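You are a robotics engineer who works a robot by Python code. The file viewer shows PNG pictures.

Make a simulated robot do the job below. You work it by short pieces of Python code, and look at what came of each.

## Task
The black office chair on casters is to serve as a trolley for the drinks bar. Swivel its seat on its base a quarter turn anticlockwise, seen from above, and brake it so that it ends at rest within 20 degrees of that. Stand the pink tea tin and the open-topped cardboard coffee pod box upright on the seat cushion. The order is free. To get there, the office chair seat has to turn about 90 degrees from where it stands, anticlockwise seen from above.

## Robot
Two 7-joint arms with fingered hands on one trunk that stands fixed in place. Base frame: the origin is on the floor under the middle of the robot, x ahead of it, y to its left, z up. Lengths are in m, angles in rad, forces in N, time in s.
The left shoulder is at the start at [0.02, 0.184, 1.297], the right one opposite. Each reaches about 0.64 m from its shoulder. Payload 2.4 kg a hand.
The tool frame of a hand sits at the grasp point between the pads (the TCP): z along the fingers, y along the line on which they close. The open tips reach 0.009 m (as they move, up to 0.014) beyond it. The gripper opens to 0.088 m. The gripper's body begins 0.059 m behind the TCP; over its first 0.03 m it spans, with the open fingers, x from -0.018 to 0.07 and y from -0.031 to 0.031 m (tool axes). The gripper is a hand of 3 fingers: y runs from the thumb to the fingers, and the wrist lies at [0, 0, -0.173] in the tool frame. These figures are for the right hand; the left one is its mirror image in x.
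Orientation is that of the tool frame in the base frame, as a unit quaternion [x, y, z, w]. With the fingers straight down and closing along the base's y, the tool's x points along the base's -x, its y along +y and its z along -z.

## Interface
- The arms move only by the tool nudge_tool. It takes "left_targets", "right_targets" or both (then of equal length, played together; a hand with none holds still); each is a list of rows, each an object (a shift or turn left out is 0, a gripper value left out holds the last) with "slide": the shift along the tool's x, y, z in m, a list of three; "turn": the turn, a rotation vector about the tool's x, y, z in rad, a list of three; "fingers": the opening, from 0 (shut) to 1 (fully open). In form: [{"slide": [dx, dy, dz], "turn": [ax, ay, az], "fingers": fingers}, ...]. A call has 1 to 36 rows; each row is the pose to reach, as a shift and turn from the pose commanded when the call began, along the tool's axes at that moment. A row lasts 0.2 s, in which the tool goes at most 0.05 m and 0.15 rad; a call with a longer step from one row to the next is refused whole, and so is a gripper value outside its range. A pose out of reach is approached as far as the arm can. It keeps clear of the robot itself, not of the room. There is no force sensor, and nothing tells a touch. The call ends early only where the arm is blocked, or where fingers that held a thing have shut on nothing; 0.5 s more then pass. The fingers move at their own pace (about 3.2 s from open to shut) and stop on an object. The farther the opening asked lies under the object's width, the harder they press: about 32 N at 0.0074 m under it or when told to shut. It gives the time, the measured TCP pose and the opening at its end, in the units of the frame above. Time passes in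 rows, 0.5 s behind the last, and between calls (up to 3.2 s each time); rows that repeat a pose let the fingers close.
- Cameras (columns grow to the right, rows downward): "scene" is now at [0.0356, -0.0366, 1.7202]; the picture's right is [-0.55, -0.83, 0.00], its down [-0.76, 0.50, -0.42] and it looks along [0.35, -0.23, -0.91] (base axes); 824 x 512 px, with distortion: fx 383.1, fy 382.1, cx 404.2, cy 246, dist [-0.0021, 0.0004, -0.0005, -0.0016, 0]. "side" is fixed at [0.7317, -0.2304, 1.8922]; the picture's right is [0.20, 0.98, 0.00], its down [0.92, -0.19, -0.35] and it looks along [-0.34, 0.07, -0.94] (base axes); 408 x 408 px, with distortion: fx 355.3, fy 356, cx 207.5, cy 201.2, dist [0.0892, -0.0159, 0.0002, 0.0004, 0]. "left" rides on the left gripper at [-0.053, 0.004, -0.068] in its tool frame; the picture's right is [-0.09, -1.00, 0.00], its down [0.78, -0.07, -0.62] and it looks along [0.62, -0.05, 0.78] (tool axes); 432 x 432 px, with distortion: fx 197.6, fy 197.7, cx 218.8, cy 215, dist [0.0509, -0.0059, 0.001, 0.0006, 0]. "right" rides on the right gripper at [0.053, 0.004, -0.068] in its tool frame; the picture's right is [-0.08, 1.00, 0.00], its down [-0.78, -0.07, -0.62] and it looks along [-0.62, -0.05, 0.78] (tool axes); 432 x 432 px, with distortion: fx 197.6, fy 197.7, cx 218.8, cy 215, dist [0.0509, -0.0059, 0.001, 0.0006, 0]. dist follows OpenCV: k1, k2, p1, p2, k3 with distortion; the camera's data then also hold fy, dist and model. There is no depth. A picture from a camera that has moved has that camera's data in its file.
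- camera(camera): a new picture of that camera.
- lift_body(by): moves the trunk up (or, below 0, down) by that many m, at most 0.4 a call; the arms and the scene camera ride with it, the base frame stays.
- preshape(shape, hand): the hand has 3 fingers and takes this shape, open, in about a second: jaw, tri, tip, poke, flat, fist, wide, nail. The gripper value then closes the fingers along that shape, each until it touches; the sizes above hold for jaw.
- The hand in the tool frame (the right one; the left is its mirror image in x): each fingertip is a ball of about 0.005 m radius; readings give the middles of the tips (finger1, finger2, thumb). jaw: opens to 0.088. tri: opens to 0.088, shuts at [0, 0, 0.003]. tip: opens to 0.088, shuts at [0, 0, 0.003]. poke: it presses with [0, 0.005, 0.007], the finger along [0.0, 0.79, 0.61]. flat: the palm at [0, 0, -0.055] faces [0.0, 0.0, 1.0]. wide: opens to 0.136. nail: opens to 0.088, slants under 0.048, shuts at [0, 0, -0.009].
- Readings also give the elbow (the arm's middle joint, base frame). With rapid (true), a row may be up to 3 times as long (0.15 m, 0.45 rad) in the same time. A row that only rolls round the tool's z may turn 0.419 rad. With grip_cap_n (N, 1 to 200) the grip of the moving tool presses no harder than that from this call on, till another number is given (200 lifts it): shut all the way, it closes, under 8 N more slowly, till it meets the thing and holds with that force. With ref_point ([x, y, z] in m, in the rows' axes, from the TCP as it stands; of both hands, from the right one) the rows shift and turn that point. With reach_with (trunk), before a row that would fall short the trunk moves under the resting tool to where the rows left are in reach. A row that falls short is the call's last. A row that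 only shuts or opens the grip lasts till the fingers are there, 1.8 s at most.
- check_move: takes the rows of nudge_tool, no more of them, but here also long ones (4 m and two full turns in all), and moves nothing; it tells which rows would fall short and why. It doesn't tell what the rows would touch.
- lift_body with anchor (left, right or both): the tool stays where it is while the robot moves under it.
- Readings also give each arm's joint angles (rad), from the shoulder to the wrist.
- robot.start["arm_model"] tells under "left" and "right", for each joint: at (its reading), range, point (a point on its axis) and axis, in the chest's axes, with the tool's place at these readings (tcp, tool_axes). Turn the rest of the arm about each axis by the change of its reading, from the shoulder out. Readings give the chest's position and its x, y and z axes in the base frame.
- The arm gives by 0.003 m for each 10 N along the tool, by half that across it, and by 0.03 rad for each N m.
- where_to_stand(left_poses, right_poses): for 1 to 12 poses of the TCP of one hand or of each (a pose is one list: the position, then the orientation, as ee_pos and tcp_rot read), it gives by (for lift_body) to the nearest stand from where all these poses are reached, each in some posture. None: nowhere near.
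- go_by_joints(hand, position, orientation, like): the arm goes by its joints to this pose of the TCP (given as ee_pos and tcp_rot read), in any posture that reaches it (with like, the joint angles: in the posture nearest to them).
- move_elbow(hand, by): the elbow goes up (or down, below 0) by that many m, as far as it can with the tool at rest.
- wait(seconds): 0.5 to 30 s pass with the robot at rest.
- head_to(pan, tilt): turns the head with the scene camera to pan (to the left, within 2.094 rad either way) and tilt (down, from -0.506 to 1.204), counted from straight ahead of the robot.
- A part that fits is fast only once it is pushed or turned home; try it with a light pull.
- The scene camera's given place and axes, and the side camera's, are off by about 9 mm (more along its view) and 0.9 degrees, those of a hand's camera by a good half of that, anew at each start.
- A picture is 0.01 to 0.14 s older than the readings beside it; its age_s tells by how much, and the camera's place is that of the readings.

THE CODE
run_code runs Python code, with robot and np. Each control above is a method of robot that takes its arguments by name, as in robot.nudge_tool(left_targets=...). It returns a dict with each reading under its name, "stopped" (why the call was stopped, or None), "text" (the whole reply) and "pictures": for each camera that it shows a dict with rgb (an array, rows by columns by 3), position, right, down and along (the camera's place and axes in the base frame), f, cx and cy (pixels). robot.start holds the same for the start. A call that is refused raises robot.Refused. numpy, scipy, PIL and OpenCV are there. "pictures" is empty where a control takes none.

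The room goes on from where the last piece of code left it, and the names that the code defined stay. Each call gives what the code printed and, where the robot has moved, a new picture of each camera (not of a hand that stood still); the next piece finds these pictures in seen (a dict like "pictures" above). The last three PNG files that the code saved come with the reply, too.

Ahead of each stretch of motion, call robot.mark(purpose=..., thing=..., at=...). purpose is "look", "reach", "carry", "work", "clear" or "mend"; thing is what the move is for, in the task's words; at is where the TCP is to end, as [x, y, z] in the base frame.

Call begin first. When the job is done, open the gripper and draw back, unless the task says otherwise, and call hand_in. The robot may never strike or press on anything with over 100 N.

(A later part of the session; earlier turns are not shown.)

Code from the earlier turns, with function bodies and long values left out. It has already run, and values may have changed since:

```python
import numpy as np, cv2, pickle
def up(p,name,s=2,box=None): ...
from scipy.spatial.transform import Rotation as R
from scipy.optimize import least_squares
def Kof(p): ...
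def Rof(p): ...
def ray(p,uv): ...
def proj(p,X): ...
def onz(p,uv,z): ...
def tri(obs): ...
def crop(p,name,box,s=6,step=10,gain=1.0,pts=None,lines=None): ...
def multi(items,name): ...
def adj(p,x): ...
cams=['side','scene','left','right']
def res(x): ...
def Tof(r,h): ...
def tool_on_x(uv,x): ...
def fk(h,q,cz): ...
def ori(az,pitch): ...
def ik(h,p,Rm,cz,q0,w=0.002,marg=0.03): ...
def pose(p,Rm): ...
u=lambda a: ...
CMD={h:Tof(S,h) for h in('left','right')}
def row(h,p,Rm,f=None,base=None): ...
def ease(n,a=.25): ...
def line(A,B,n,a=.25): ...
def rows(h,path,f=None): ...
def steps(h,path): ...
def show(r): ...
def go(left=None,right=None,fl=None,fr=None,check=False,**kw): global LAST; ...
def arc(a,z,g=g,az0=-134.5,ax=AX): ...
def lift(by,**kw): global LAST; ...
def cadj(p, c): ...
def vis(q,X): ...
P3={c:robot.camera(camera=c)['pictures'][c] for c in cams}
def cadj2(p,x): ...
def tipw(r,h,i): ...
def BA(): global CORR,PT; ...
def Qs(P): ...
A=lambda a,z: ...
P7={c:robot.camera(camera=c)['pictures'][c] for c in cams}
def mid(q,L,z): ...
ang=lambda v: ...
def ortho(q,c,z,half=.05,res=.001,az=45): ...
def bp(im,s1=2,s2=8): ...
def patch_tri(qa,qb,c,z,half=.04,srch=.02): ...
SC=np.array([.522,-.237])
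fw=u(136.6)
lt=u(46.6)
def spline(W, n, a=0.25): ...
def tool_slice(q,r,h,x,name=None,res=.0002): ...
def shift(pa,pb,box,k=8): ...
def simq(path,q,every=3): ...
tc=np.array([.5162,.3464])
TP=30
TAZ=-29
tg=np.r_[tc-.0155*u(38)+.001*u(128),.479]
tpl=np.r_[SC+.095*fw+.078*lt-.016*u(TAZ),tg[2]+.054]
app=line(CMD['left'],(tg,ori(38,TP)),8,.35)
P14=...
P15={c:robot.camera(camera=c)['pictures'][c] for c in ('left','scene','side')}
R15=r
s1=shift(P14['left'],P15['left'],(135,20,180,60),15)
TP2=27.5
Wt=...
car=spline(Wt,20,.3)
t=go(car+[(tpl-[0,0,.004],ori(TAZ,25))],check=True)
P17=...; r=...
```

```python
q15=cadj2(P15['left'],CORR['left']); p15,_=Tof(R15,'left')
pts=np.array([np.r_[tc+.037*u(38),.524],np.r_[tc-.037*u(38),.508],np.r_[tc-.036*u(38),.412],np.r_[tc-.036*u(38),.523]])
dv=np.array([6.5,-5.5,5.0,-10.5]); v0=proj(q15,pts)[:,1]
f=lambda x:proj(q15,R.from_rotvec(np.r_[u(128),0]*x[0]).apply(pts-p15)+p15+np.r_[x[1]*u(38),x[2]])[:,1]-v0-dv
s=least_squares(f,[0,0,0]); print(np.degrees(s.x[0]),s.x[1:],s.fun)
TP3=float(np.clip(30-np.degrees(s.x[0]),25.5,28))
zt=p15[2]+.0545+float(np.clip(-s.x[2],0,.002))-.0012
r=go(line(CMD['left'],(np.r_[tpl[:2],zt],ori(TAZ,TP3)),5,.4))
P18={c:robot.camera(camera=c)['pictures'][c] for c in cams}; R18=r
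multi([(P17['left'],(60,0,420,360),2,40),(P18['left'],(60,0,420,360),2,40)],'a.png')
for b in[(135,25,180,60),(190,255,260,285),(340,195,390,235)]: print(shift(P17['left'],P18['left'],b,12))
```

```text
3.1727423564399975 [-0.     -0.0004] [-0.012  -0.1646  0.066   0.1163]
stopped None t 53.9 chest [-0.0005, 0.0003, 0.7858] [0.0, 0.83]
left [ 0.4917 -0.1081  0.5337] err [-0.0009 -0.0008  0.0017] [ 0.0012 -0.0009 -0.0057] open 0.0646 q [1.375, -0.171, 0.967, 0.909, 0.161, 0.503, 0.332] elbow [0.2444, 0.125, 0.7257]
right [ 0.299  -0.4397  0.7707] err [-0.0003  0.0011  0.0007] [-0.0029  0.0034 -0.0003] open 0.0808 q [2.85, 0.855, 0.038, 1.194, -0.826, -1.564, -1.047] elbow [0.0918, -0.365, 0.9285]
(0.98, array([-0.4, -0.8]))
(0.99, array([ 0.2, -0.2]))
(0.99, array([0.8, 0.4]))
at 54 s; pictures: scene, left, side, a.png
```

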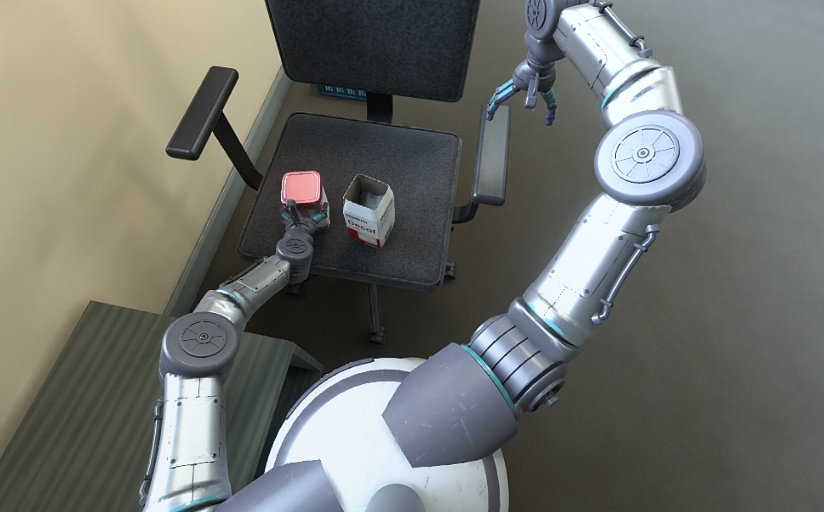

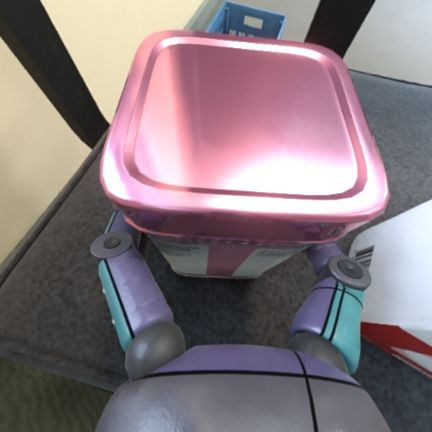

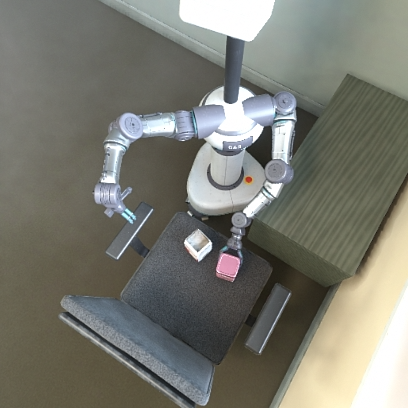

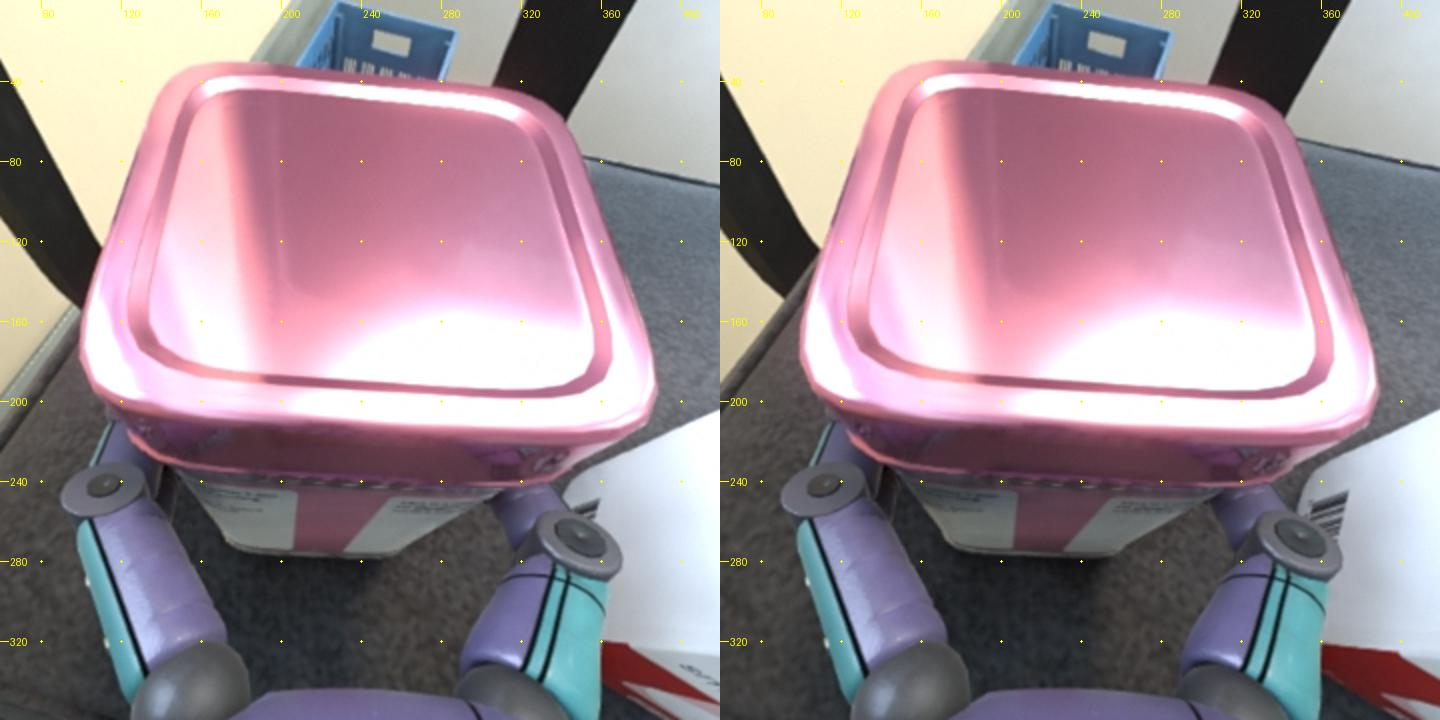

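```python
t0=CMD['left'][0]+[0,0,.001]
end=t0+np.r_[-.15*u(TAZ)+[0,.02],.11]
ret=spline([[*t0,TAZ,TP3],[*(t0+np.r_[-.05*u(TAZ),.012]),TAZ,TP3],[*end,TAZ,32]],12,.35)
path=line(CMD['left'],(t0,ori(TAZ,TP3)),6,.4)+ret
t=go(path,check=True); print(t)
if t.startswith('every'):
    robot.mark(purpose="clear",thing="pink tea tin",at=[float(v) for v in end])
    r=go(path,fl=.96)
    P19={c:robot.camera(camera=c)['pictures'][c] for c in cams}; Q19=Qs(P19)
    print('armrests vs after turn',shift(P7['side'],P19['side'],(243,280,295,357)),shift(P7['side'],P19['side'],(102,230,135,262)))
    print('caster vs before turn',shift(P3['scene'],P19['scene'],(364,300,392,348)),shift(P3['scene'],P19['scene'],(281,278,303,300)))
    print('tin lid',tri([(Q19['scene'],(301,187)),(Q19['side'],(228,264))]))
    crop(Q19['scene'],'a.png',(200,80,520,360),4,40,1.3)
```

```text
every row is in reach
left fingertips at the last pose, as now bent (base frame): [[0.386, 0.016, 0.648], [0.378, 0.02, 0.634], [0.343, -0.05, 0.642]]
stopped None t 58.9 chest [0.0003, -0.0007, 0.7863] [0.0, 0.83]
left [ 0.3615 -0.0163  0.6421] err [ 0.0001 -0.0017 -0.0009] [-0.0022 -0.0013 -0.0034] open 0.085 q [1.868, 0.377, 1.033, 2.213, 0.37, 1.065, 0.309] elbow [0.2426, 0.2507, 0.8406]
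right [ 0.2991 -0.4397  0.7706] err [-0.0002  0.0011  0.0006] [-0.0003  0.0045 -0.0003] open 0.0808 q [2.85, 0.86, 0.045, 1.197, -0.834, -1.564, -1.042] elbow [0.0909, -0.3643, 0.9275]
armrests vs after turn (1.0, array([0., 0.])) (1.0, array([0., 0.]))
caster vs before turn (0.97, array([0., 0.])) (0.65, array([-0.4, -7.8]))
tin lid (array([ 0.5061, -0.1147,  0.5807]), [array([-0.5,  0.1]), array([-0.3, -0. ])])
at 59 s; pictures: scene, left, side, a.png
```

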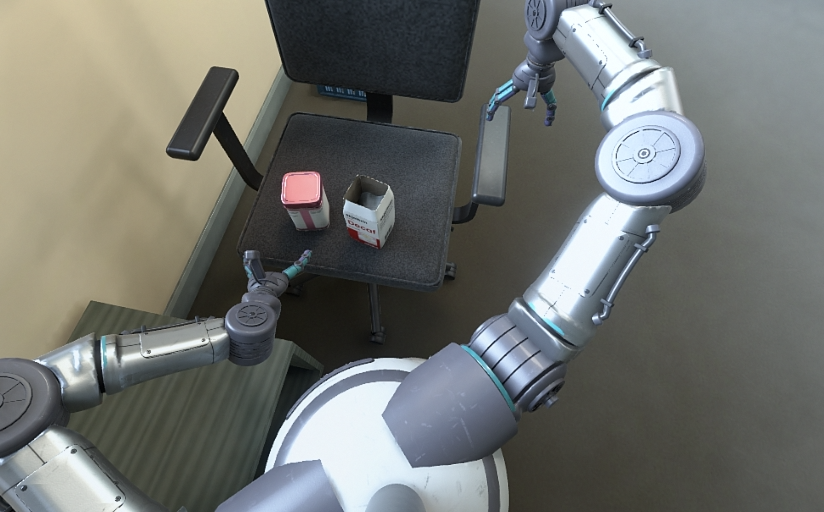

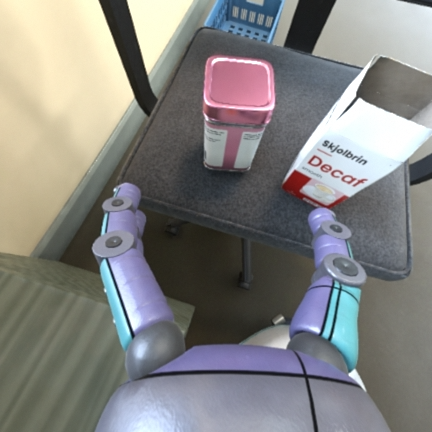

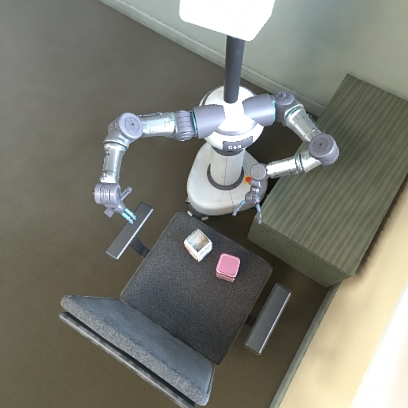

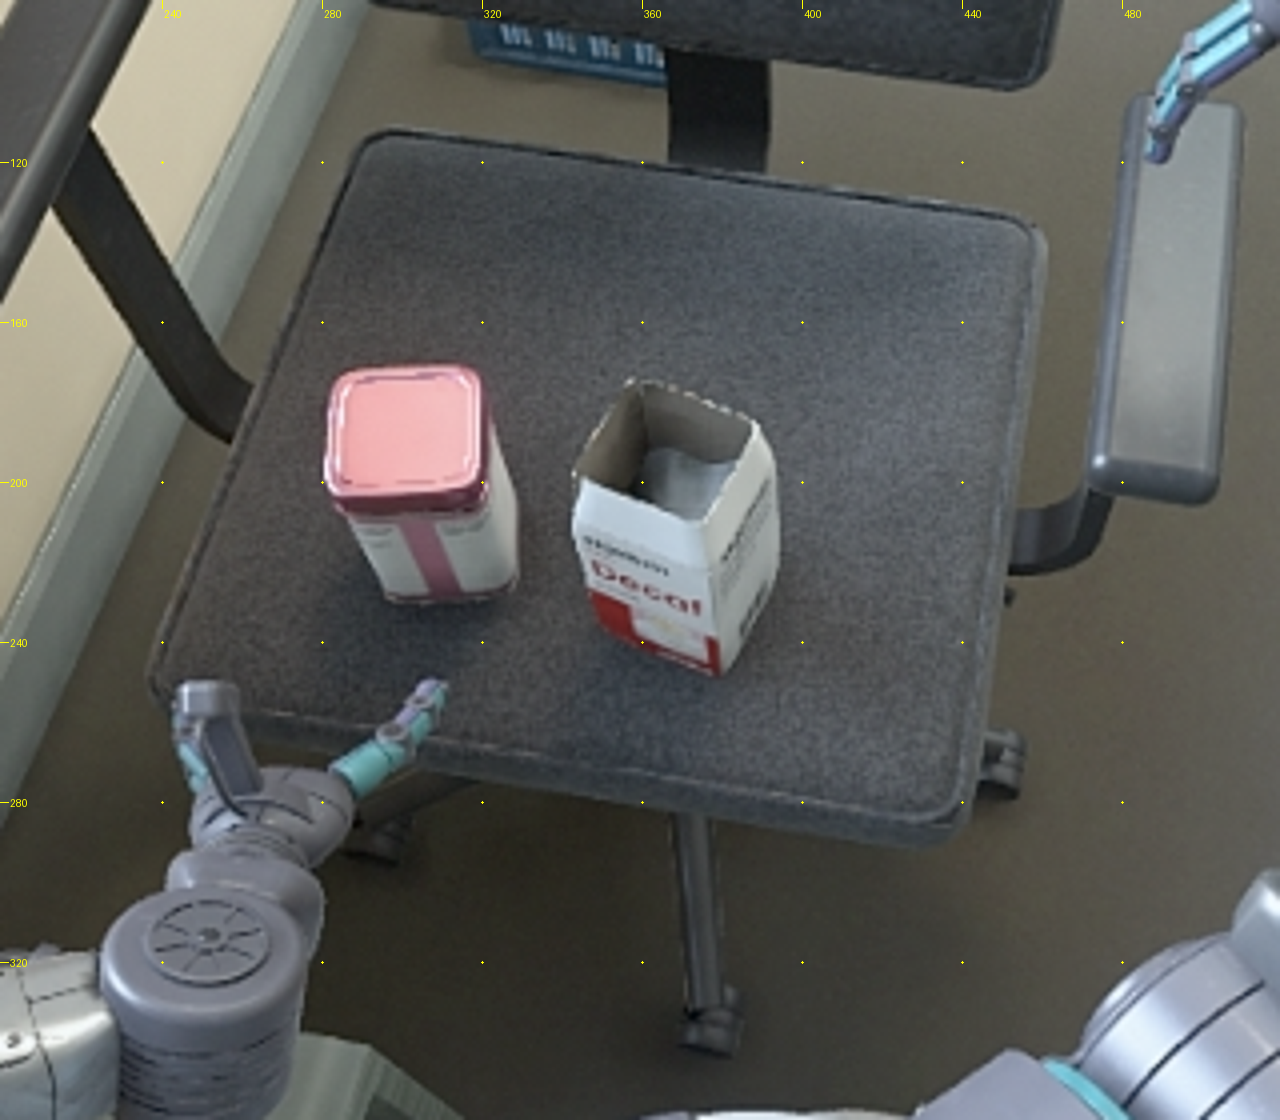

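Request:
hand_in()

```text
Handed in.
```

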